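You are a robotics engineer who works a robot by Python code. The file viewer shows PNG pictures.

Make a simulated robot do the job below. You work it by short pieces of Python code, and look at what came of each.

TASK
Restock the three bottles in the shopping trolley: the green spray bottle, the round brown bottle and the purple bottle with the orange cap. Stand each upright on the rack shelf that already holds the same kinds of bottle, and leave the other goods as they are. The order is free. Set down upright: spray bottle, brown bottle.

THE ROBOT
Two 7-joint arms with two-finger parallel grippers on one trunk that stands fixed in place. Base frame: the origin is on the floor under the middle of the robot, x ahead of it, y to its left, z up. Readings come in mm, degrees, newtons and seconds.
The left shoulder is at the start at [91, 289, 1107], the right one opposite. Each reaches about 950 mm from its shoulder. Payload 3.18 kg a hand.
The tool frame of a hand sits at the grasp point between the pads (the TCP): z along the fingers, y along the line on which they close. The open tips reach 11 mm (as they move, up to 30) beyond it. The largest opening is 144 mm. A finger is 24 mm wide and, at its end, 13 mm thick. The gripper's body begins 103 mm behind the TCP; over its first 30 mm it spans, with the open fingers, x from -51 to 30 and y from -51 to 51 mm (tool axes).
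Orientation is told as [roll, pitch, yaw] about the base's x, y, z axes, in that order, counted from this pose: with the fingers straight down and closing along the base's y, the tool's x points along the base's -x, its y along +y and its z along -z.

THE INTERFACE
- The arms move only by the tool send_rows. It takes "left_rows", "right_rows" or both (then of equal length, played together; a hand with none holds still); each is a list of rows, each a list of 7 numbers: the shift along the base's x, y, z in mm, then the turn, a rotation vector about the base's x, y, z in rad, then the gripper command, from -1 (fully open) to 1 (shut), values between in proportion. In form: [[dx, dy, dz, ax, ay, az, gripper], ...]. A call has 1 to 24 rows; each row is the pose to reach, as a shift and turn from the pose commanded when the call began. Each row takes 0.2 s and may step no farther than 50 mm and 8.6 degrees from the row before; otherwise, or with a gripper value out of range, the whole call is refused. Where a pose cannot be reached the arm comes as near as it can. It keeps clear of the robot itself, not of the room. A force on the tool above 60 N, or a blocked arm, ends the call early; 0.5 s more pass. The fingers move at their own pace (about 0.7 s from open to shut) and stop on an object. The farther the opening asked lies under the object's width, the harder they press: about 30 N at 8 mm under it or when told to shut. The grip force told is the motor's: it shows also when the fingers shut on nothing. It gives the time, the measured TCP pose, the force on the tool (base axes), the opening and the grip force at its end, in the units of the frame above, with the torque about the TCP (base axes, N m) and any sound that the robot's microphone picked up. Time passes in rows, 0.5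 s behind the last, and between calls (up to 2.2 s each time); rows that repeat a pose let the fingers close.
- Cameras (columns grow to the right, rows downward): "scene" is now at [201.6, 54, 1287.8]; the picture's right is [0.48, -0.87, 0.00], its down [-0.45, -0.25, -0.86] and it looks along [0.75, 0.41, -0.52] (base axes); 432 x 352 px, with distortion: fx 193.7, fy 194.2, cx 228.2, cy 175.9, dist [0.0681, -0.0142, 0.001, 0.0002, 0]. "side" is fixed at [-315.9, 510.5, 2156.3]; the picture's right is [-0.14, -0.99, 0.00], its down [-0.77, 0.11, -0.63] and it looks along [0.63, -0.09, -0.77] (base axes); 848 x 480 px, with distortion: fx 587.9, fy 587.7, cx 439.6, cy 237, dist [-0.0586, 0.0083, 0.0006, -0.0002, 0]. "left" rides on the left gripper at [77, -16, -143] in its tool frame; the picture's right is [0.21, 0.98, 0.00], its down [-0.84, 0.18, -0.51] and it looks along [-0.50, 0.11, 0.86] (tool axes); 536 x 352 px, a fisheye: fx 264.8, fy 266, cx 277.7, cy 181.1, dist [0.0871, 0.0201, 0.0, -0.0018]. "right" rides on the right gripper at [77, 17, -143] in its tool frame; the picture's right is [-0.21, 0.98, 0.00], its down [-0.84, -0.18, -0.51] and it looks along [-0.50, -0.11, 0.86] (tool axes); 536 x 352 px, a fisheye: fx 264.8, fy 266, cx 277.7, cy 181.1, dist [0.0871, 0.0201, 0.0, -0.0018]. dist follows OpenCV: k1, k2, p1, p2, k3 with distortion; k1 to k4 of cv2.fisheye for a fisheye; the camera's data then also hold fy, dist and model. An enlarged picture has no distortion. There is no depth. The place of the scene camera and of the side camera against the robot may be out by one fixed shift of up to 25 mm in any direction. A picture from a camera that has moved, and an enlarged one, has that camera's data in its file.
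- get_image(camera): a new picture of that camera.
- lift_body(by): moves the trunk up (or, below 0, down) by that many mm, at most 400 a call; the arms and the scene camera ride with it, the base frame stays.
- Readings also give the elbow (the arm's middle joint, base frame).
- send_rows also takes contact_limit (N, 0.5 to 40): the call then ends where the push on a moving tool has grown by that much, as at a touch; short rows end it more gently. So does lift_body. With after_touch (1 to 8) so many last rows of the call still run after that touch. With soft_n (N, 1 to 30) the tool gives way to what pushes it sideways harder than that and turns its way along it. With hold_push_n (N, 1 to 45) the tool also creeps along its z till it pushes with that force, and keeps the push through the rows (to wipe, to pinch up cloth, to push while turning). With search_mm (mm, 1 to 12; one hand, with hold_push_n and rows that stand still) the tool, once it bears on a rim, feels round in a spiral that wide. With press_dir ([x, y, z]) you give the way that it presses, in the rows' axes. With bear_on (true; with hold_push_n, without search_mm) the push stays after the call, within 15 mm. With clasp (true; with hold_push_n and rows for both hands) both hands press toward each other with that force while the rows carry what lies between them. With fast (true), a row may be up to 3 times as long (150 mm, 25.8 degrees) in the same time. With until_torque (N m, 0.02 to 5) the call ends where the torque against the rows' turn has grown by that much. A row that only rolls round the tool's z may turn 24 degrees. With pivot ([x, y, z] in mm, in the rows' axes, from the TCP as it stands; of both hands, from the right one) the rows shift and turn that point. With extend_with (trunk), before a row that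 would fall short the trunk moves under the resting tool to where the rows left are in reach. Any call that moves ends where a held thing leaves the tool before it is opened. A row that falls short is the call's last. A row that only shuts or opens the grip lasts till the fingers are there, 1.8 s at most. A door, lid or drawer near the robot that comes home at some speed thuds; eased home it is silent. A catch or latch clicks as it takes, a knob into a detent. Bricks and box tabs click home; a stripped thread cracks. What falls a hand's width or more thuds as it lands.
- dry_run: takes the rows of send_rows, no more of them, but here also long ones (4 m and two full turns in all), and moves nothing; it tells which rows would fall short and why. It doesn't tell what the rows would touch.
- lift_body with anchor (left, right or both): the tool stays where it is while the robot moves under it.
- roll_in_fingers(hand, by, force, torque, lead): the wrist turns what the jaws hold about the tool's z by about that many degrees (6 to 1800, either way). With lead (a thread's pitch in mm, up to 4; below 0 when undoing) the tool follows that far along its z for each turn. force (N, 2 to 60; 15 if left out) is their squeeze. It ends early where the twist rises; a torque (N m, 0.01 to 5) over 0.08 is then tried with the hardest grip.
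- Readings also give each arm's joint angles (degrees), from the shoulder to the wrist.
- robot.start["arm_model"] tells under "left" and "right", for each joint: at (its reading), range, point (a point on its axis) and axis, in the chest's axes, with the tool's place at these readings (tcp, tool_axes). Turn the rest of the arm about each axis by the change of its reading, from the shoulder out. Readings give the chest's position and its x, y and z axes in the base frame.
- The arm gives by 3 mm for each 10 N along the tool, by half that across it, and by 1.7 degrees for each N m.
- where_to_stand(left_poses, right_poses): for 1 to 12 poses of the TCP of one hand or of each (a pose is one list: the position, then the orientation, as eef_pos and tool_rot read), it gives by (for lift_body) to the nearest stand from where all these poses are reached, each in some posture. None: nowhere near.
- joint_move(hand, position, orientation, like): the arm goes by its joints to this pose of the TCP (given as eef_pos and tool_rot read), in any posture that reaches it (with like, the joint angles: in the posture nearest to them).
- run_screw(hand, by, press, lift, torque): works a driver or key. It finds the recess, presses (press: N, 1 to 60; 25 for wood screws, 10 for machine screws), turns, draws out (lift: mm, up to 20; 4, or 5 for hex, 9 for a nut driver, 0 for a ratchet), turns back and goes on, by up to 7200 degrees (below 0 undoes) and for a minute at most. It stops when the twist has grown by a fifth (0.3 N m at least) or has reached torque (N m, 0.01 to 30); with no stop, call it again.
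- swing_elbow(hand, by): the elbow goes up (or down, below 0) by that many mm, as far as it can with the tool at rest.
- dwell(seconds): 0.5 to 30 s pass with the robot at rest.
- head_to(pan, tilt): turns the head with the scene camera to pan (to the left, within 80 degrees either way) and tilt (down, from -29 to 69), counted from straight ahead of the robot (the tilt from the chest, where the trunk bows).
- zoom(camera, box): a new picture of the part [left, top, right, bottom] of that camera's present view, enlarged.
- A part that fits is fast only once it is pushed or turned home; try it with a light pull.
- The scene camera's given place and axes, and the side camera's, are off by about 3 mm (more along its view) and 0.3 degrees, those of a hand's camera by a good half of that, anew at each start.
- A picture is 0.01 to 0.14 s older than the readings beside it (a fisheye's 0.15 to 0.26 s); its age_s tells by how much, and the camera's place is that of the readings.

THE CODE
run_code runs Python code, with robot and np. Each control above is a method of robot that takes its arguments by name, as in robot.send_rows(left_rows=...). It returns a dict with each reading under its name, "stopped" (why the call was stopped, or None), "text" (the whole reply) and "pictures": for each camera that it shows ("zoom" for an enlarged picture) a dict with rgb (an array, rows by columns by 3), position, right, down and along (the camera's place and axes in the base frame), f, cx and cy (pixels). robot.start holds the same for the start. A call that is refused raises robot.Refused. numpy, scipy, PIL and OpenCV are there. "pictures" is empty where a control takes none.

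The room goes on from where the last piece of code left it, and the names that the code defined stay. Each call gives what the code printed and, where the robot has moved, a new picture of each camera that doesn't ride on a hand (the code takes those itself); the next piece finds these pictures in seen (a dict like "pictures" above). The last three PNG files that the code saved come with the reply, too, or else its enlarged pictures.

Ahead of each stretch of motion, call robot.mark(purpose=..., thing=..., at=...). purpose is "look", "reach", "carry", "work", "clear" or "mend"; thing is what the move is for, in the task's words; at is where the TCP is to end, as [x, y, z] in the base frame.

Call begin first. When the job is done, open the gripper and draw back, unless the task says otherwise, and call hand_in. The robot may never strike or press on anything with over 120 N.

Request:
begin()

```text
The code runs in /workdir/runs/start0.
time: 0.0
left_eef_pos: [459.4, 535.8, 1283.5]
left_tool_rot: [0.0, 0.1, 0.0]
left_wrist_force: [0.2, 0.4, -0.8]
left_moment: [-0.06, 0.03, 0.0]
left_finger_gap: 144.1
left_gripper_force: 0.1
left_joint angles: [6.0, 146.7, 8.4, 67.7, -87.9, 137.7, 121.9]
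left_elbow: [150.5, 485.0, 1408.6]
right_eef_pos: [341.1, 40.6, 1349.3]
right_tool_rot: [0.1, 0.0, -0.1]
right_wrist_force: [-0.4, -0.6, 0.1]
right_moment: [0.01, 0.02, 0.01]
right_finger_gap: 143.7
right_gripper_force: 0.0
right_joint angles: [166.5, -3.0, -93.9, 57.9, -91.2, 152.7, -170.4]
right_elbow: [244.0, -237.0, 1433.1]
trunk travel left (down, up): [-190.0, 180.0]
chest position: [71.3, 0.1, 1110.9]
chest axes: [[0.9807, 0.0, -0.1955], [0.0, 1.0, 0.0], [0.1955, 0.0, 0.9807]]
head pan, tilt: [29.0, 31.2]
at 0 s; pictures: scene, side
```

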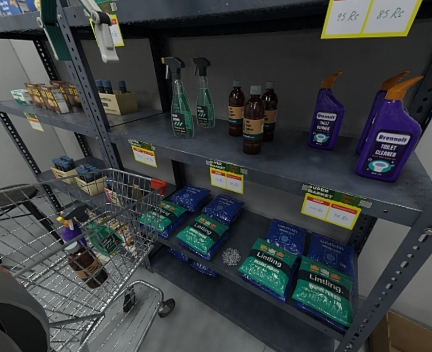

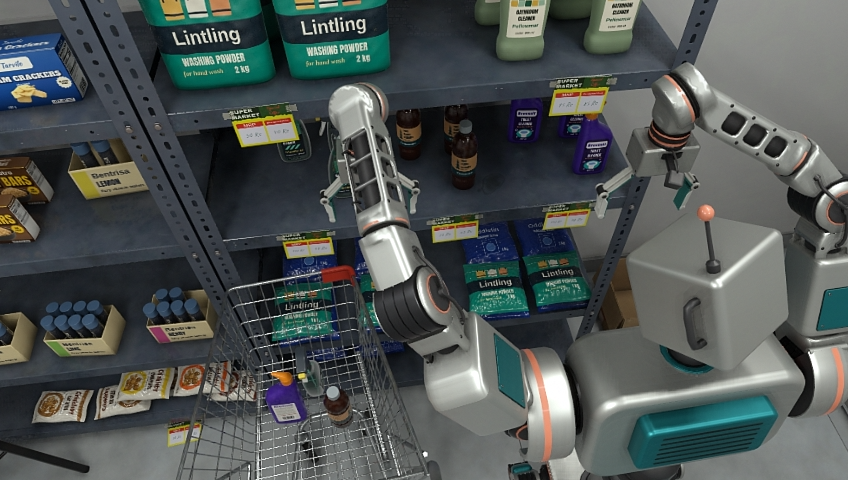

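```python
from PIL import Image
import cv2, json
print(robot.start.keys())
for k,v in robot.start['pictures'].items():
    print(k,{a:(b if a!='rgb' else b.shape) for a,b in v.items()})
print(robot.start['arm_model'])
z1=robot.zoom(camera='side',box=[230,330,400,460])
z2=robot.zoom(camera='scene',box=[30,180,160,310])
z3=robot.zoom(camera='scene',box=[140,40,432,220])
for z in (z1,z2,z3):
    print(z['text'])
    print({a:(b if a!='rgb' else b.shape) for a,b in z['pictures']['zoom'].items()})
```

```text
dict_keys(['stopped', 'text', 'time', 'left_eef_pos', 'left_tool_rot', 'left_wrist_force', 'left_moment', 'left_finger_gap', 'left_gripper_force', 'left_joint angles', 'left_elbow', 'right_eef_pos', 'right_tool_rot', 'right_wrist_force', 'right_moment', 'right_finger_gap', 'right_gripper_force', 'right_joint angles', 'right_elbow', 'trunk travel left (down, up)', 'chest position', 'chest axes', 'head pan, tilt', 'pictures', 'arm_model'])
scene {'position': array([ 201.6,   54. , 1287.8]), 'right': array([ 0.4849, -0.8745,  0.    ]), 'down': array([-0.4533, -0.2514, -0.8552]), 'along': array([ 0.7479,  0.4147, -0.5184]), 'f': 193.7, 'cx': 228.2, 'cy': 175.9, 'fy': 194.2, 'dist': array([ 0.0681, -0.0142,  0.001 ,  0.0002,  0.    ]), 'model': 'radial', 'age_s': 0.042, 'rgb': (352, 432, 3)}
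right {'position': array([ 263.6,   57.7, 1490.8]), 'right': array([0.208 , 0.9781, 0.0025]), 'down': array([ 0.8423, -0.1804,  0.508 ]), 'along': array([ 0.4973, -0.1035, -0.8613]), 'f': 264.8, 'cx': 277.7, 'cy': 181.1, 'fy': 266.0, 'dist': array([ 0.0871,  0.0201,  0.    , -0.0018]), 'model': 'fisheye', 'age_s': 0.178, 'rgb': (352, 536, 3)}
left {'position': array([ 381.1,  518.7, 1426.6]), 'right': array([-0.2085,  0.978 ,  0.0012]), 'down': array([0.8441, 0.1794, 0.5052]), 'along': array([ 0.494 ,  0.1063, -0.8629]), 'f': 264.8, 'cx': 277.7, 'cy': 181.1, 'fy': 266.0, 'dist': array([ 0.0871,  0.0201,  0.    , -0.0018]), 'model': 'fisheye', 'age_s': 0.227, 'rgb': (352, 536, 3)}
side {'position': array([-315.9,  510.5, 2156.3]), 'right': array([-0.1383, -0.9904,  0.    ]), 'down': array([-0.7665,  0.1071, -0.6333]), 'along': array([ 0.6272, -0.0876, -0.7739]), 'f': 587.9, 'cx': 439.6, 'cy': 237.0, 'fy': 587.7, 'dist': array([-0.0586,  0.0083,  0.0006, -0.0002,  0.    ]), 'model': 'radial', 'age_s': 0.027, 'rgb': (480, 848, 3)}
{'left': {'at': [5.97, 146.67, 8.37, 67.69, -87.92, 137.74, 121.9], 'range': [[-66.0, 170.0], [-23.0, 147.0], [-147.0, 147.0], [2.0, 144.0], [-164.0, 164.0], [-164.0, 164.0], [-172.0, 172.0]], 'point': [[20.0, 215.6, 0.0], [20.0, 288.6, 0.0], [10.5, 348.6, 90.7], [18.9, 484.8, 308.2], [98.3, 512.4, 382.1], [297.0, 534.4, 492.8], [307.8, 534.4, 438.8]], 'axis': [[0.0, -1.0, 0.0], [0.9946, 0.0, 0.1039], [0.0868, -0.5494, -0.831], [0.2012, 0.8266, -0.5255], [-0.8697, -0.0961, -0.4842], [-0.8187, 0.4577, 0.3467], [-0.1956, 0.0001, 0.9807]], 'slides': [False, False, False, False, False, False, False], 'tcp': [346.1, 534.4, 246.6], 'tool_axes': [[-0.9807, 0.0, -0.1956], [0.0, 1.0, -0.0001], [0.1956, -0.0001, -0.9807]]}, 'right': {'at': [166.55, -3.05, -93.92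, 57.87, -91.23, 152.73, -170.44], 'range': [[-66.0, 170.0], [-23.0, 147.0], [-147.0, 147.0], [2.0, 144.0], [-164.0, 164.0], [-164.0, 164.0], [-172.0, 172.0]], 'point': [[20.0, -215.6, 0.0], [20.0, -288.6, 0.0], [45.4, -282.8, 106.1], [106.3, -238.1, 351.4], [129.8, -159.5, 427.6], [168.5, 39.7, 532.6], [179.2, 39.8, 478.7]], 'axis': [[0.0, -1.0, 0.0], [0.9726, 0.0, -0.2327], [0.2324, 0.0532, 0.9712], [-0.9711, 0.0683, 0.2286], [0.1694, 0.8719, 0.4594], [-0.0426, 0.8546, -0.5175], [0.1958, 0.0012, -0.9806]], 'slides': [False, False, False, False, False, False, False], 'tcp': [217.6, 40.0, 286.5], 'tool_axes': [[-0.9806, 0.0008, -0.1958], [0.0005, 1.0, 0.0013], [0.1958, 0.0012, -0.9806]]}}
3.62 times; it has an f, cx and cy of its own
{'position': array([-315.9,  510.5, 2156.3]), 'right': array([-0.1383, -0.9904,  0.    ]), 'down': array([-0.7665,  0.1071, -0.6333]), 'along': array([ 0.6272, -0.0876, -0.7739]), 'f': 2126.1, 'cx': 880.2, 'cy': -337.1, 'age_s': 0.027, 'rgb': (482, 848, 3)}
2.79 times; it has an f, cx and cy of its own
{'position': array([ 201.6,   54. , 1287.8]), 'right': array([ 0.4849, -0.8745,  0.    ]), 'down': array([-0.4533, -0.2514, -0.8552]), 'along': array([ 0.7479,  0.4147, -0.5184]), 'f': 539.8, 'cx': 570.4, 'cy': -10.5, 'age_s': 0.042, 'rgb': (349, 432, 3)}
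1.54 times; it has an f, cx and cy of its own
{'position': array([ 201.6,   54. , 1287.8]), 'right': array([ 0.4849, -0.8745,  0.    ]), 'down': array([-0.4533, -0.2514, -0.8552]), 'along': array([ 0.7479,  0.4147, -0.5184]), 'f': 299.0, 'cx': 133.9, 'cy': 242.5, 'age_s': 0.042, 'rgb': (349, 432, 3)}
at 0 s; pictures: 002_zoom.png, 003_zoom.png, 004_zoom.png
```

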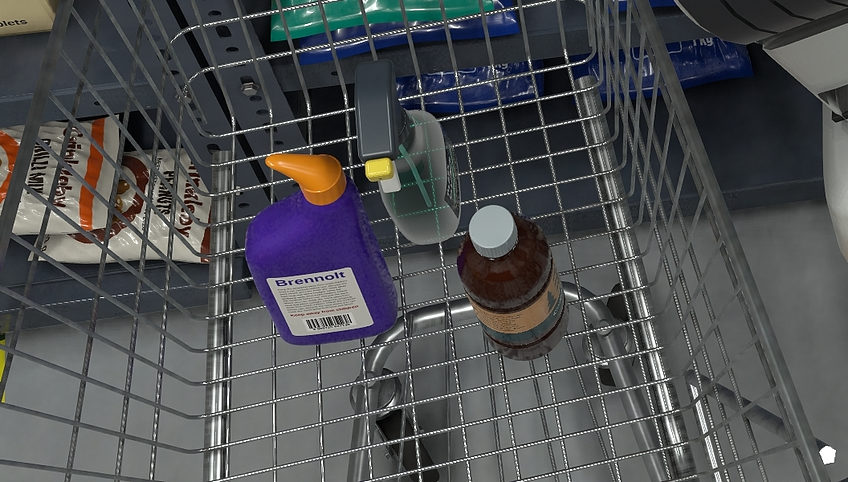

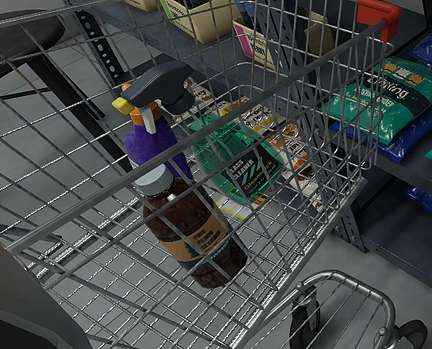

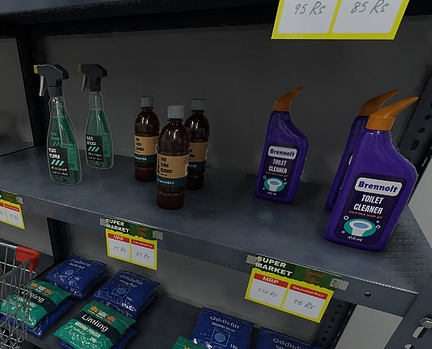

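```python
from scipy.spatial.transform import Rotation as Rot
def ray(p,u,v):
    fx=p['f']; fy=p.get('fy',fx)
    K=np.array([[fx,0,p['cx']],[0,fy,p['cy']],[0,0,1.]])
    pt=np.array([[[u,v]]],float)
    if 'dist' in p and p.get('model')=='fisheye':
        x,y=cv2.fisheye.undistortPoints(pt,K,np.array(p['dist'],float))[0,0]
    elif 'dist' in p:
        x,y=cv2.undistortPoints(pt,K,np.array(p['dist'],float))[0,0]
    else:
        x,y=(u-p['cx'])/fx,(v-p['cy'])/fy
    d=x*np.array(p['right'])+y*np.array(p['down'])+np.array(p['along'])
    return np.array(p['position'],float),d/np.linalg.norm(d)
def proj(p,X):
    X=np.atleast_2d(np.array(X,float))-p['position']
    c=np.stack([X@p['right'],X@p['down'],X@p['along']],1)
    fx=p['f']; fy=p.get('fy',fx)
    K=np.array([[fx,0,p['cx']],[0,fy,p['cy']],[0,0,1.]])
    if 'dist' in p and p.get('model')=='fisheye':
        return cv2.fisheye.projectPoints(c[None],np.zeros(3),np.zeros(3),K,np.array(p['dist'],float))[0][0]
    elif 'dist' in p:
        return cv2.projectPoints(c,np.zeros(3),np.zeros(3),K,np.array(p['dist'],float))[0][:,0]
    return np.stack([c[:,0]/c[:,2]*fx+p['cx'],c[:,1]/c[:,2]*fy+p['cy']],1)
def tri(*obs):
    A=np.zeros((3,3));b=np.zeros(3);rs=[]
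    for p,u,v in obs:
        o,d=ray(p,u,v);M=np.eye(3)-np.outer(d,d);A+=M;b+=M@o;rs.append((o,M))
    X=np.linalg.solve(A,b)
    return X.round(1),[round(float(np.linalg.norm(M@(X-o))),1) for o,M in rs]
def onz(p,u,v,z):
    o,d=ray(p,u,v);return (o+d*(z-o[2])/d[2]).round(1)
def onx(p,u,v,x):
    o,d=ray(p,u,v);return (o+d*(x-o[0])/d[0]).round(1)
def ony(p,u,v,y):
    o,d=ray(p,u,v);return (o+d*(y-o[1])/d[1]).round(1)
def save(p,name,s=1):
    im=Image.fromarray(p['rgb'] if isinstance(p,dict) else p)
    if s!=1: im=im.resize((int(im.width*s),int(im.height*s)),Image.LANCZOS)
    im.save(name)
def Z(cam,box): return robot.zoom(camera=cam,box=box)['pictures']['zoom']
def G(cam): return robot.get_image(camera=cam)['pictures'][cam]
S0=robot.start['pictures']
zs1=z1['pictures']['zoom'];zc1=z2['pictures']['zoom'];zc2=z3['pictures']['zoom']
save(S0['left'],'l.png',2);save(S0['right'],'r.png',2);save(S0['scene'],'s.png',2.5)
```

```text
at 0 s; pictures: l.png, r.png, s.png
```

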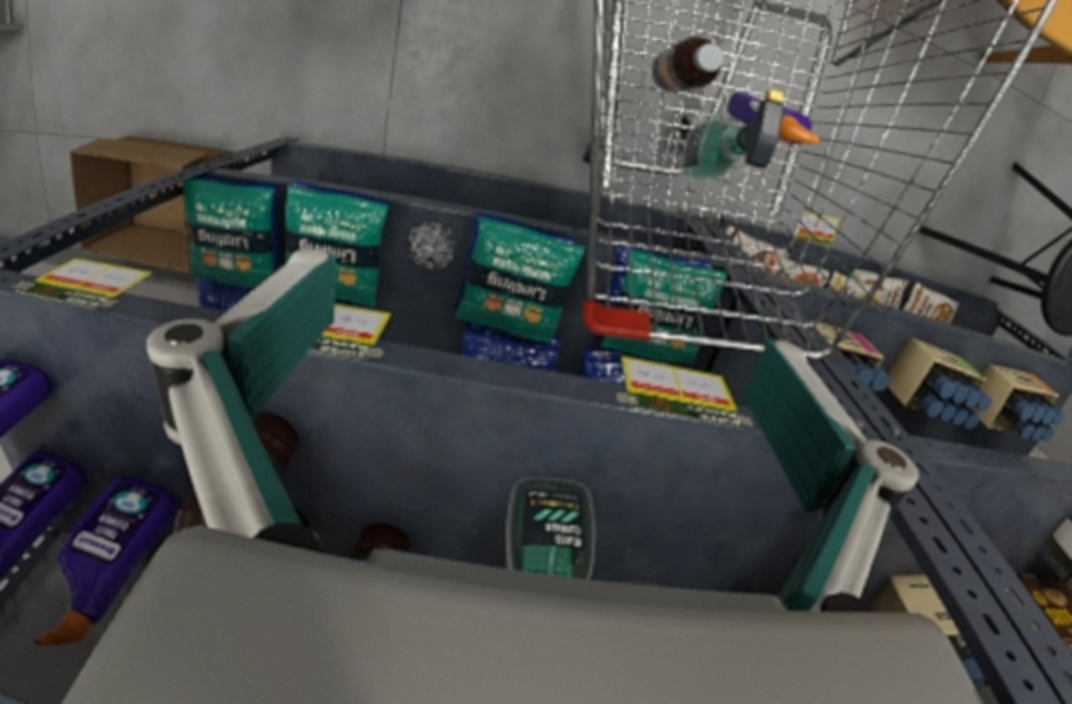

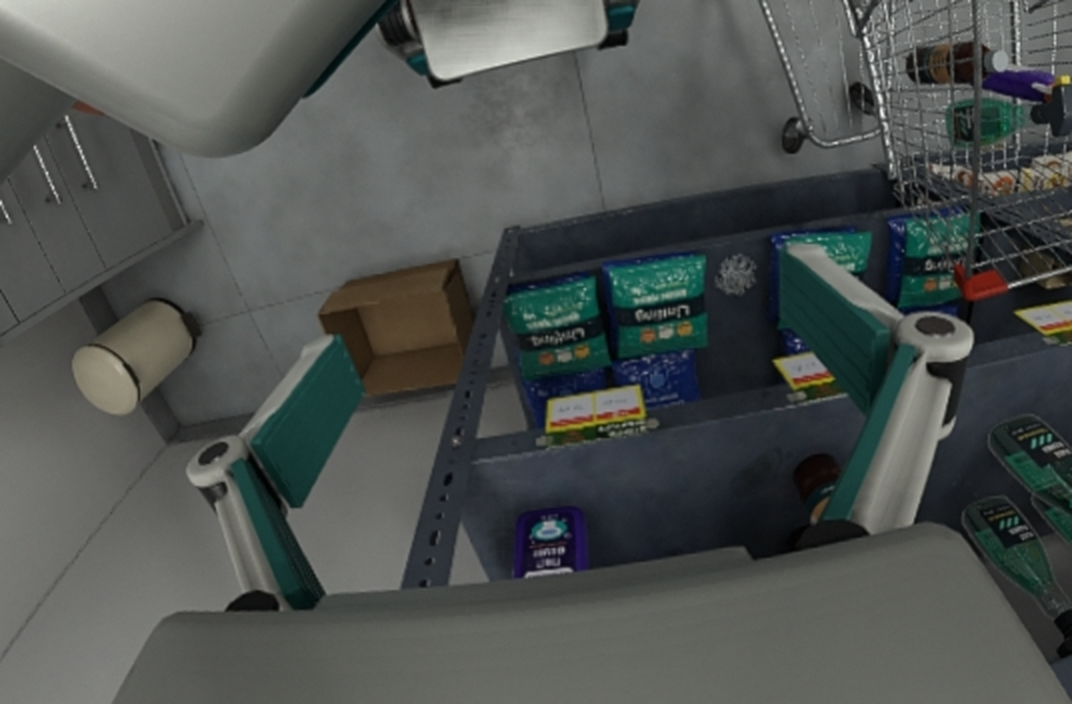

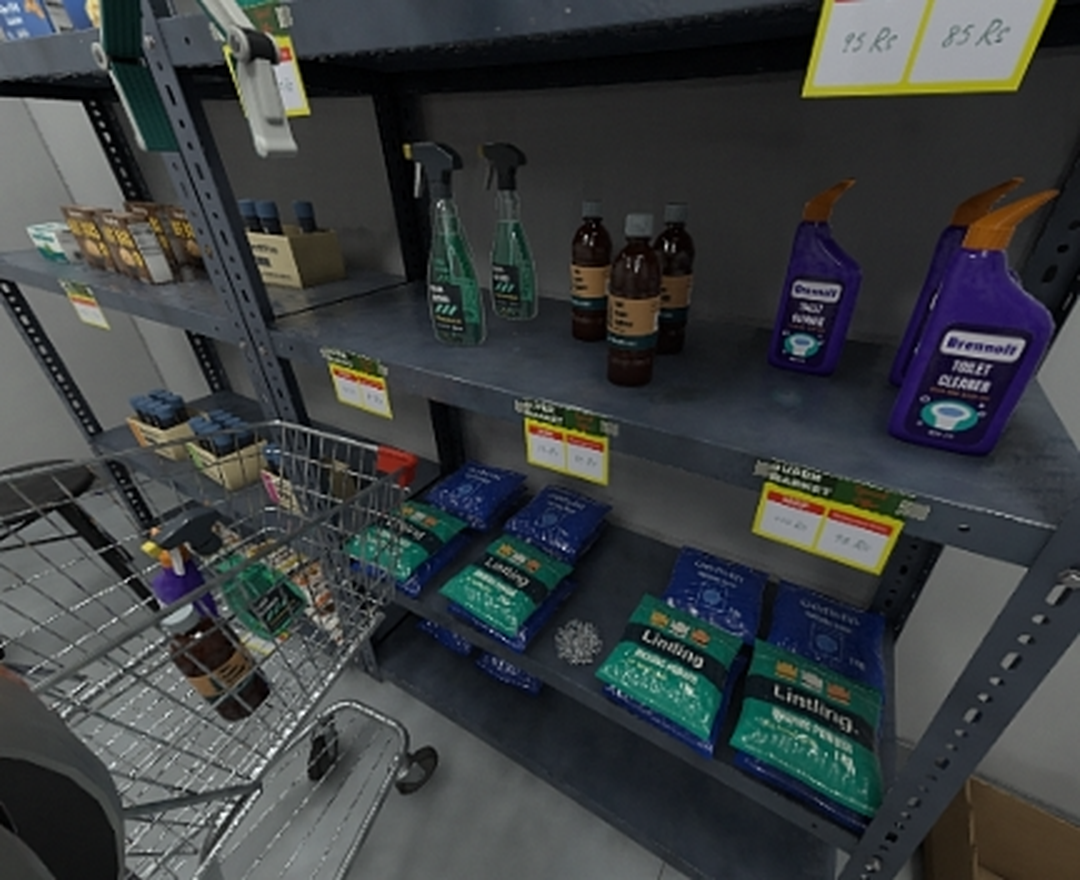

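```python
zl1=Z('left',[305,0,425,100]); zr1=Z('right',[430,0,536,90]); zs2=Z('side',[255,355,365,435]); zc3=Z('scene',[45,195,125,295])
save(zl1,'a.png',2);save(zr1,'b.png',2);save(zs2,'c.png',1.5)
for z in (zl1,zr1,zs2,zc3): print({a:(b if a!='rgb' else b.shape) for a,b in z.items()})
```

```text
{'position': array([ 381.1,  518.7, 1426.6]), 'right': array([-0.2085,  0.978 ,  0.0012]), 'down': array([0.8441, 0.1794, 0.5052]), 'along': array([ 0.494 ,  0.1063, -0.8629]), 'f': 929.4, 'cx': -98.6, 'cy': 801.5, 'age_s': 0.227, 'rgb': (536, 536, 3)}
{'position': array([ 263.6,   57.7, 1490.8]), 'right': array([0.208 , 0.9781, 0.0025]), 'down': array([ 0.8423, -0.1804,  0.508 ]), 'along': array([ 0.4973, -0.1035, -0.8613]), 'f': 651.2, 'cx': -420.3, 'cy': 726.6, 'age_s': 0.178, 'rgb': (536, 536, 3)}
{'position': array([-315.9,  510.5, 2156.3]), 'right': array([-0.1383, -0.9904,  0.    ]), 'down': array([-0.7665,  0.1071, -0.6333]), 'along': array([ 0.6272, -0.0876, -0.7739]), 'f': 3453.2, 'cx': 1192.2, 'cy': -695.2, 'age_s': 0.027, 'rgb': (482, 848, 3)}
{'position': array([ 201.6,   54. , 1287.8]), 'right': array([ 0.4849, -0.8745,  0.    ]), 'down': array([-0.4533, -0.2514, -0.8552]), 'along': array([ 0.7479,  0.4147, -0.5184]), 'f': 702.3, 'cx': 713.6, 'cy': -65.5, 'age_s': 0.042, 'rgb': (349, 432, 3)}
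at 0 s; pictures: a.png, b.png, c.png
```

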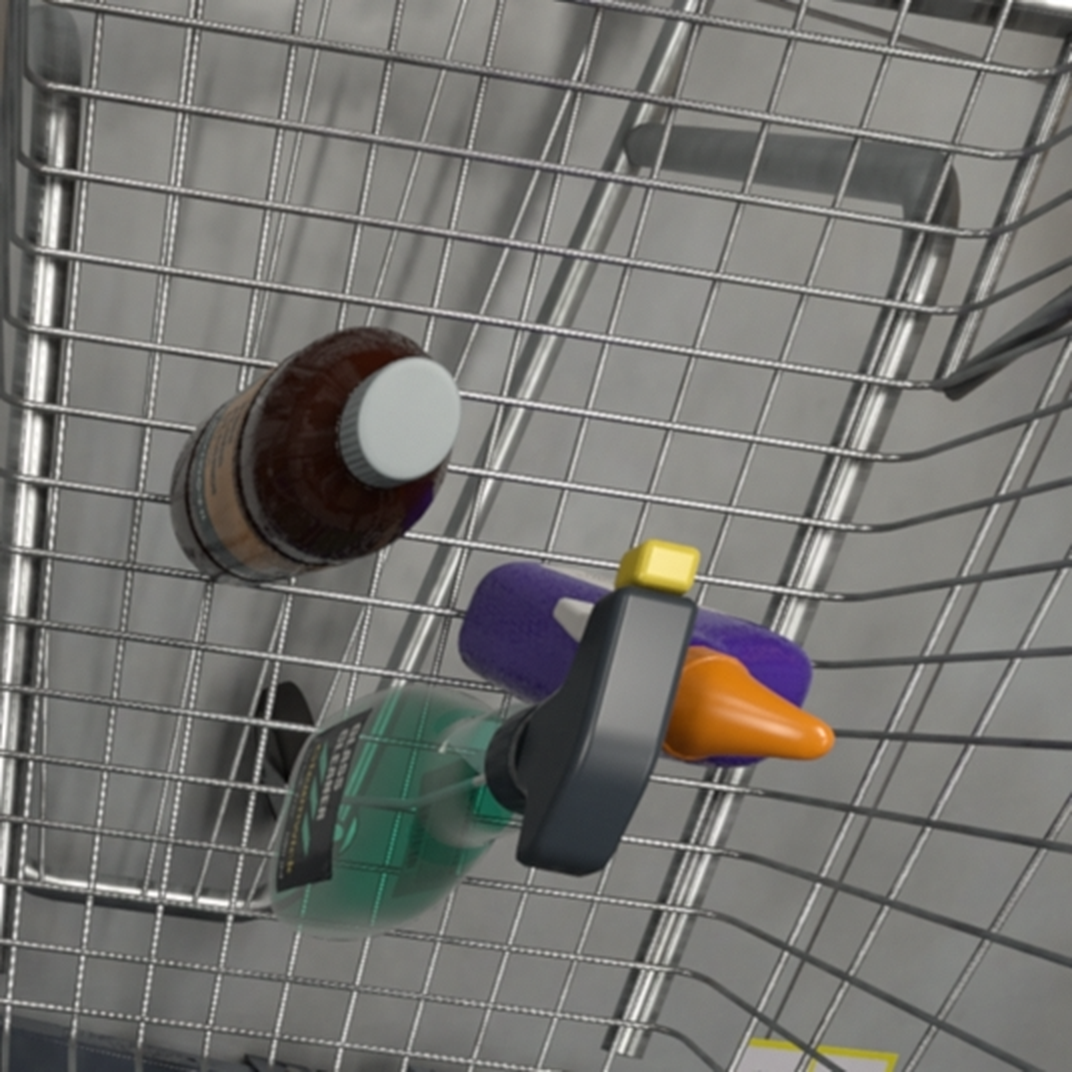

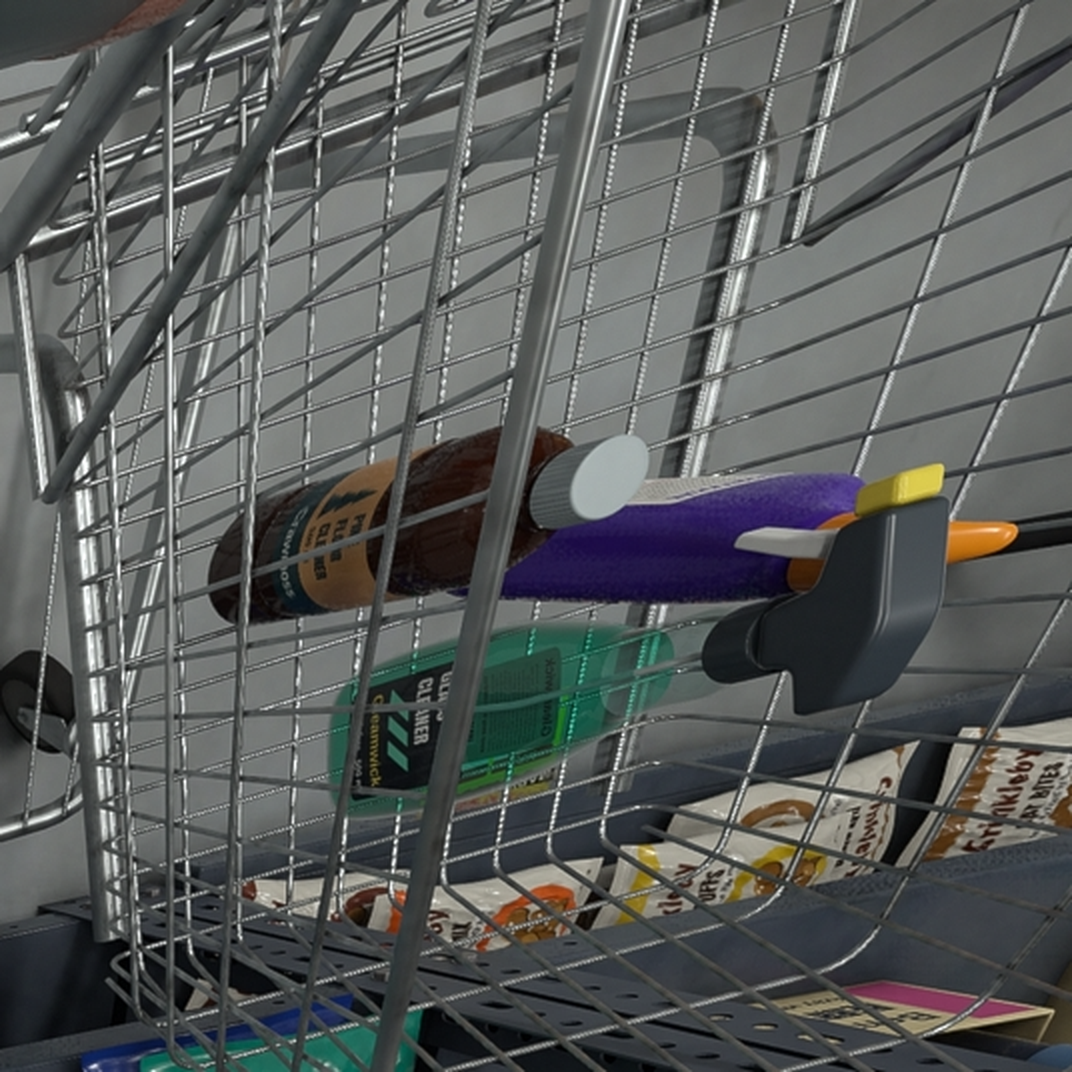

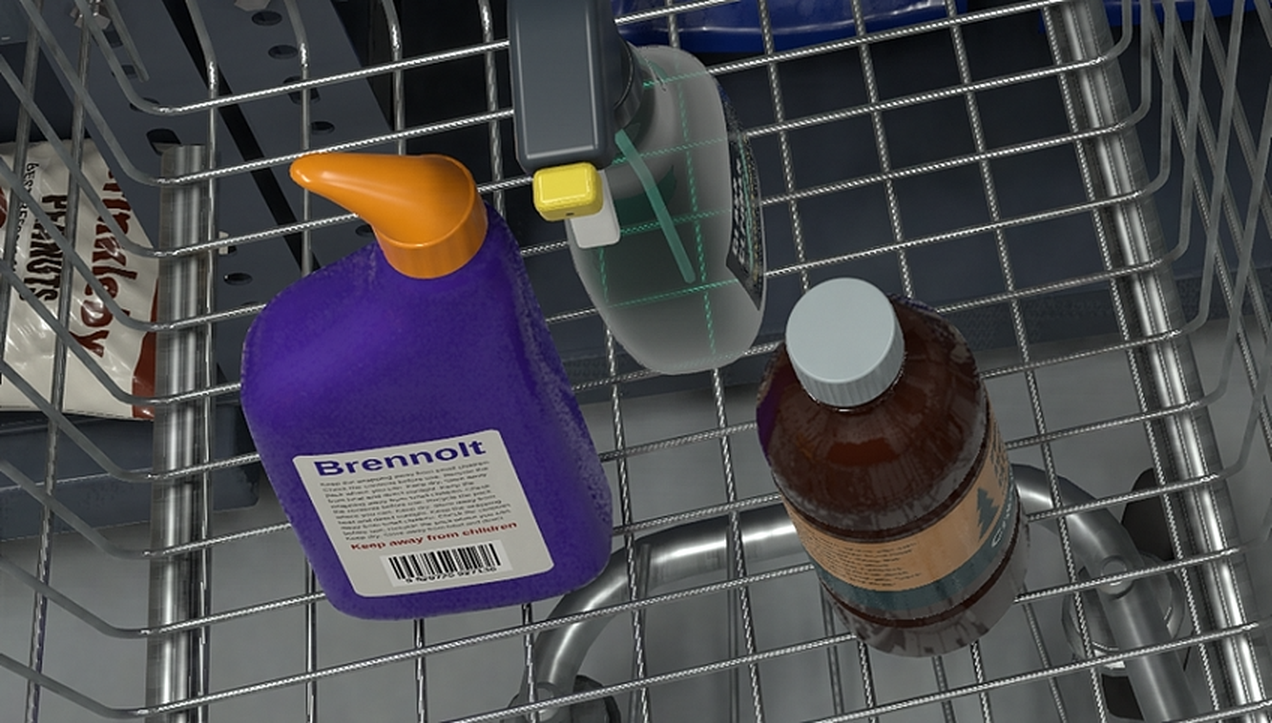

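```python
def L(u,v): return (zl1,u/2,v/2)
def R_(u,v): return (zr1,u/2,v/2)
def Sd(u,v): return (zs2,u/1.5,v/1.5)
print('brown cap',tri(L(409,419),R_(610,477)),tri(L(409,419),R_(610,477),Sd(841,328)),tri(L(409,419),Sd(841,328)))
print('orange tip',tri(L(828,739),R_(1013,535)),tri(L(828,739),R_(1013,535),Sd(296,172)))
print('yellow top',tri(L(667,565),R_(925,482)),tri(L(667,565),R_(925,482),Sd(565,185)))
X=tri(L(409,419),R_(610,477))[0]
print(proj(zs2,X)*1.5,proj(zc1,X),proj(zc3,X))
save(zc3,'a.png',2.5)
zc4=Z('scene',[150,45,290,165]);save(zc4,'b.png',2.5)
zs3=Z('side',[200,80,640,270]);save(zs3,'c.png',1.5)
```

```text
brown cap (array([320. , 684.5, 797.1]), [1.8, 1.8]) (array([322.7, 682. , 806.1]), [0.4, 6.1, 6.4]) (array([323.9, 681.8, 814.9]), [2.4, 2.4])
orange tip (array([372.7, 823.6, 832.6]), [1.2, 1.2]) (array([375.1, 824.8, 835.4]), [3.1, 4.5, 7.2])
yellow top (array([342.4, 746.7, 862. ]), [2.1, 2.1]) (array([344.8, 746. , 867.4]), [2.0, 5.5, 6.6])
[[849.12202857 371.69551021]] [[129.23474748 174.79385576]] [[139.6274975  175.57424027]]
at 0 s; pictures: a.png, b.png, c.png
```

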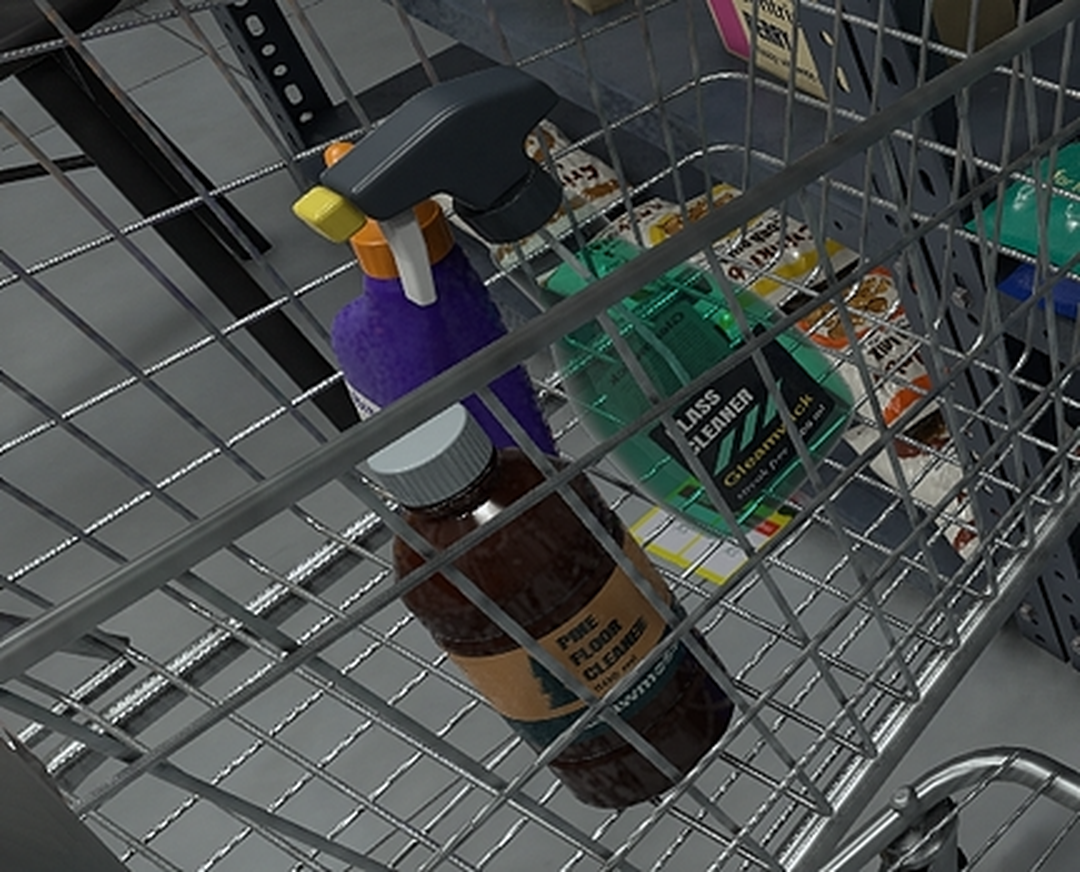

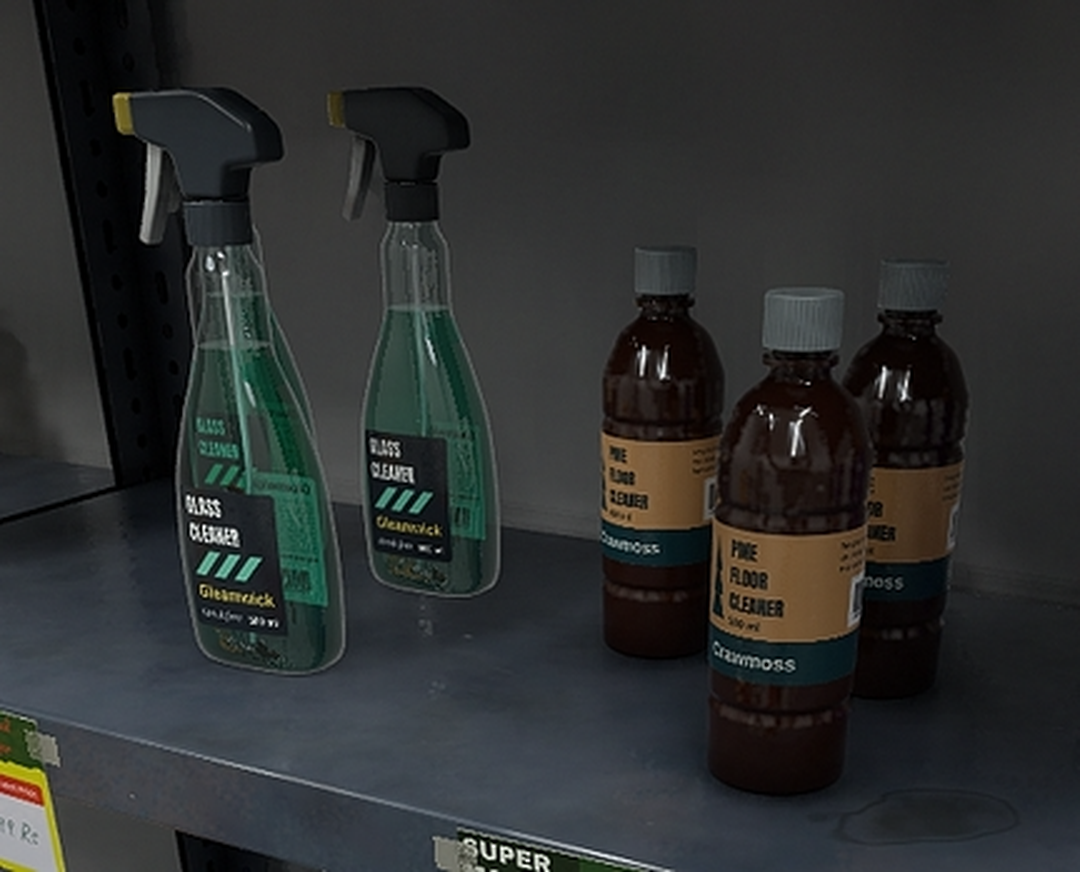

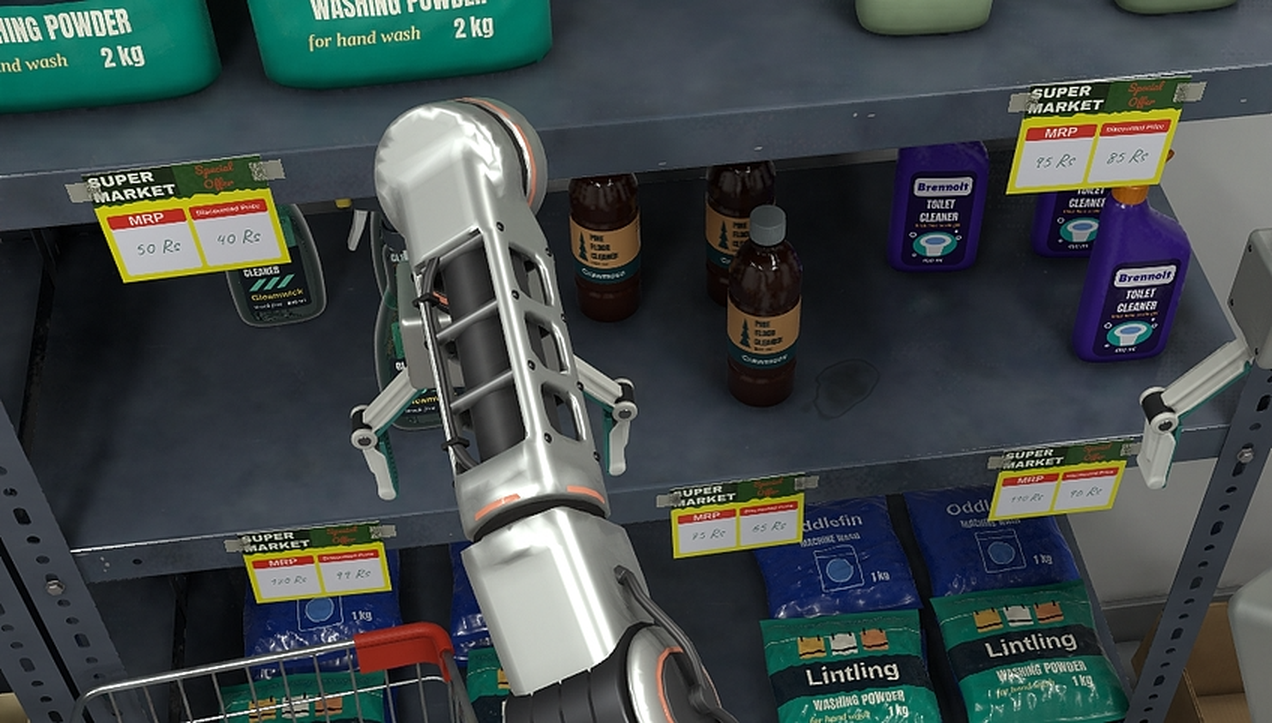

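```python
zl2=Z('left',[280,140,420,240]); zr2=Z('right',[220,150,350,280]); zl3=Z('left',[0,110,140,330]); 
save(zl2,'a.png',2);save(zr2,'b.png',2);save(zl3,'c.png',2)
```

```text
at 0 s; pictures: a.png, b.png, c.png
```

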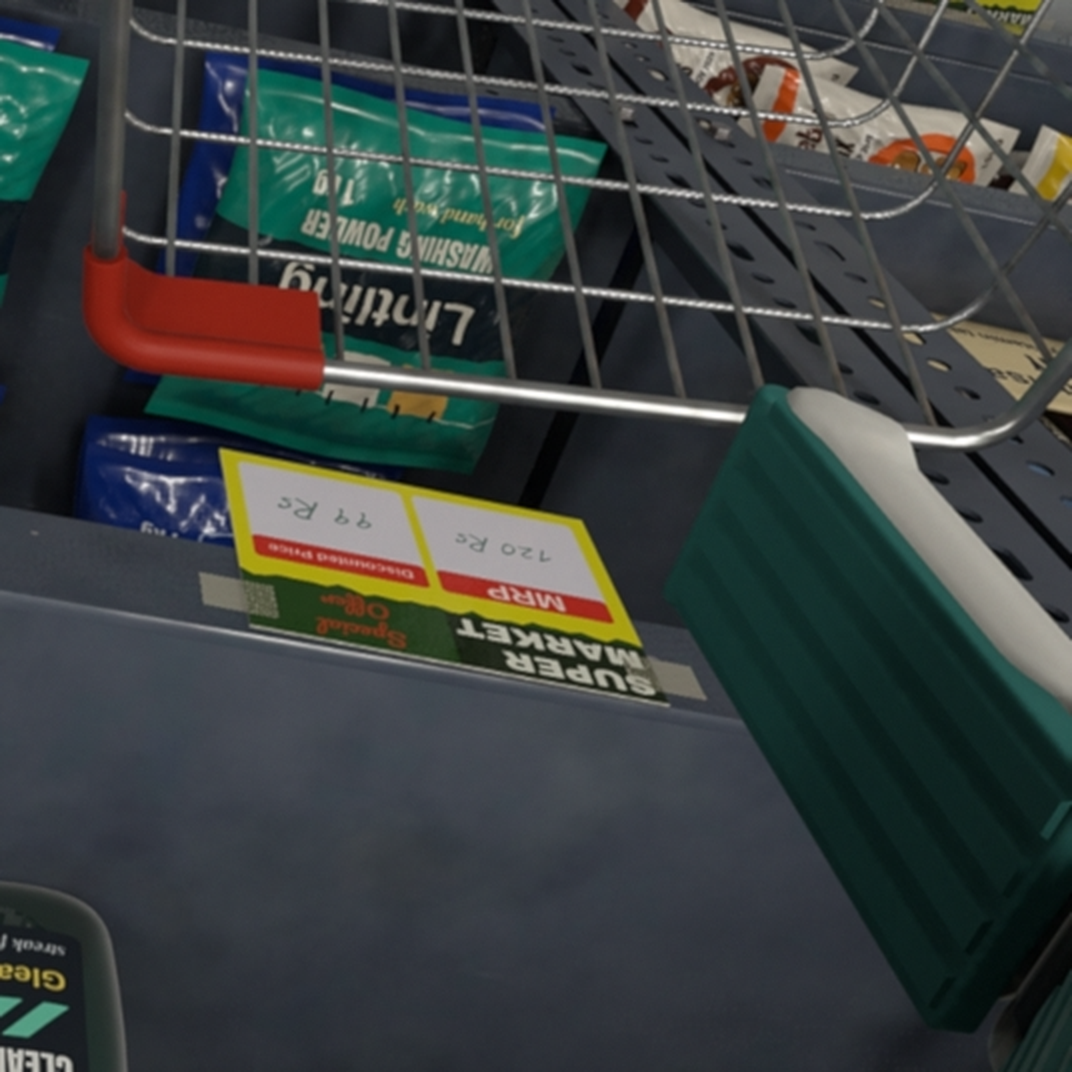

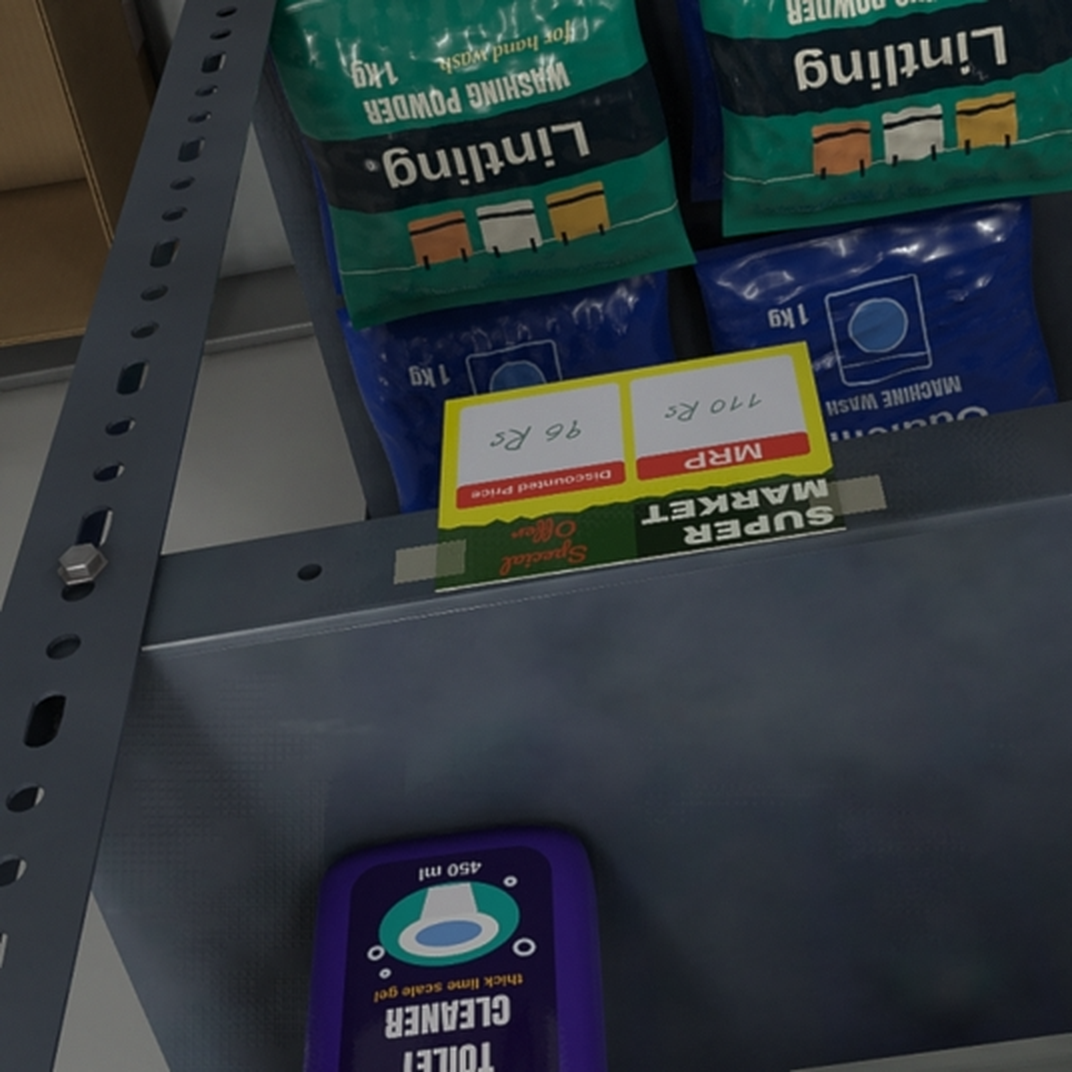

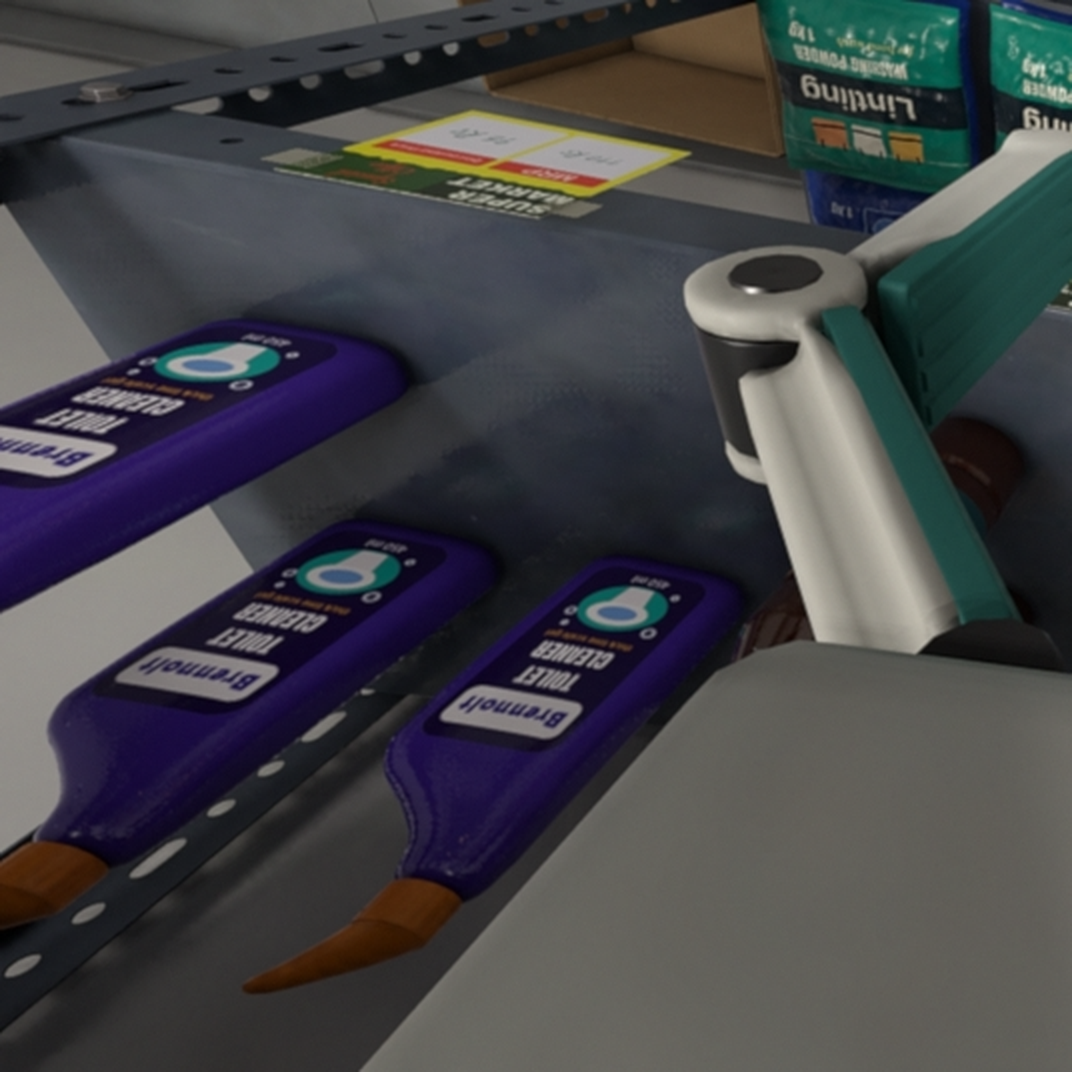

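```python
zc5=Z('scene',[95,120,255,220]); zc6=Z('scene',[290,130,432,250]); zc7=Z('scene',[290,0,432,130])
save(zc5,'a.png',2.5);save(zc6,'b.png',2.5);save(zc7,'c.png',2.5)
```

```text
at 0 s; pictures: a.png, b.png, c.png
```

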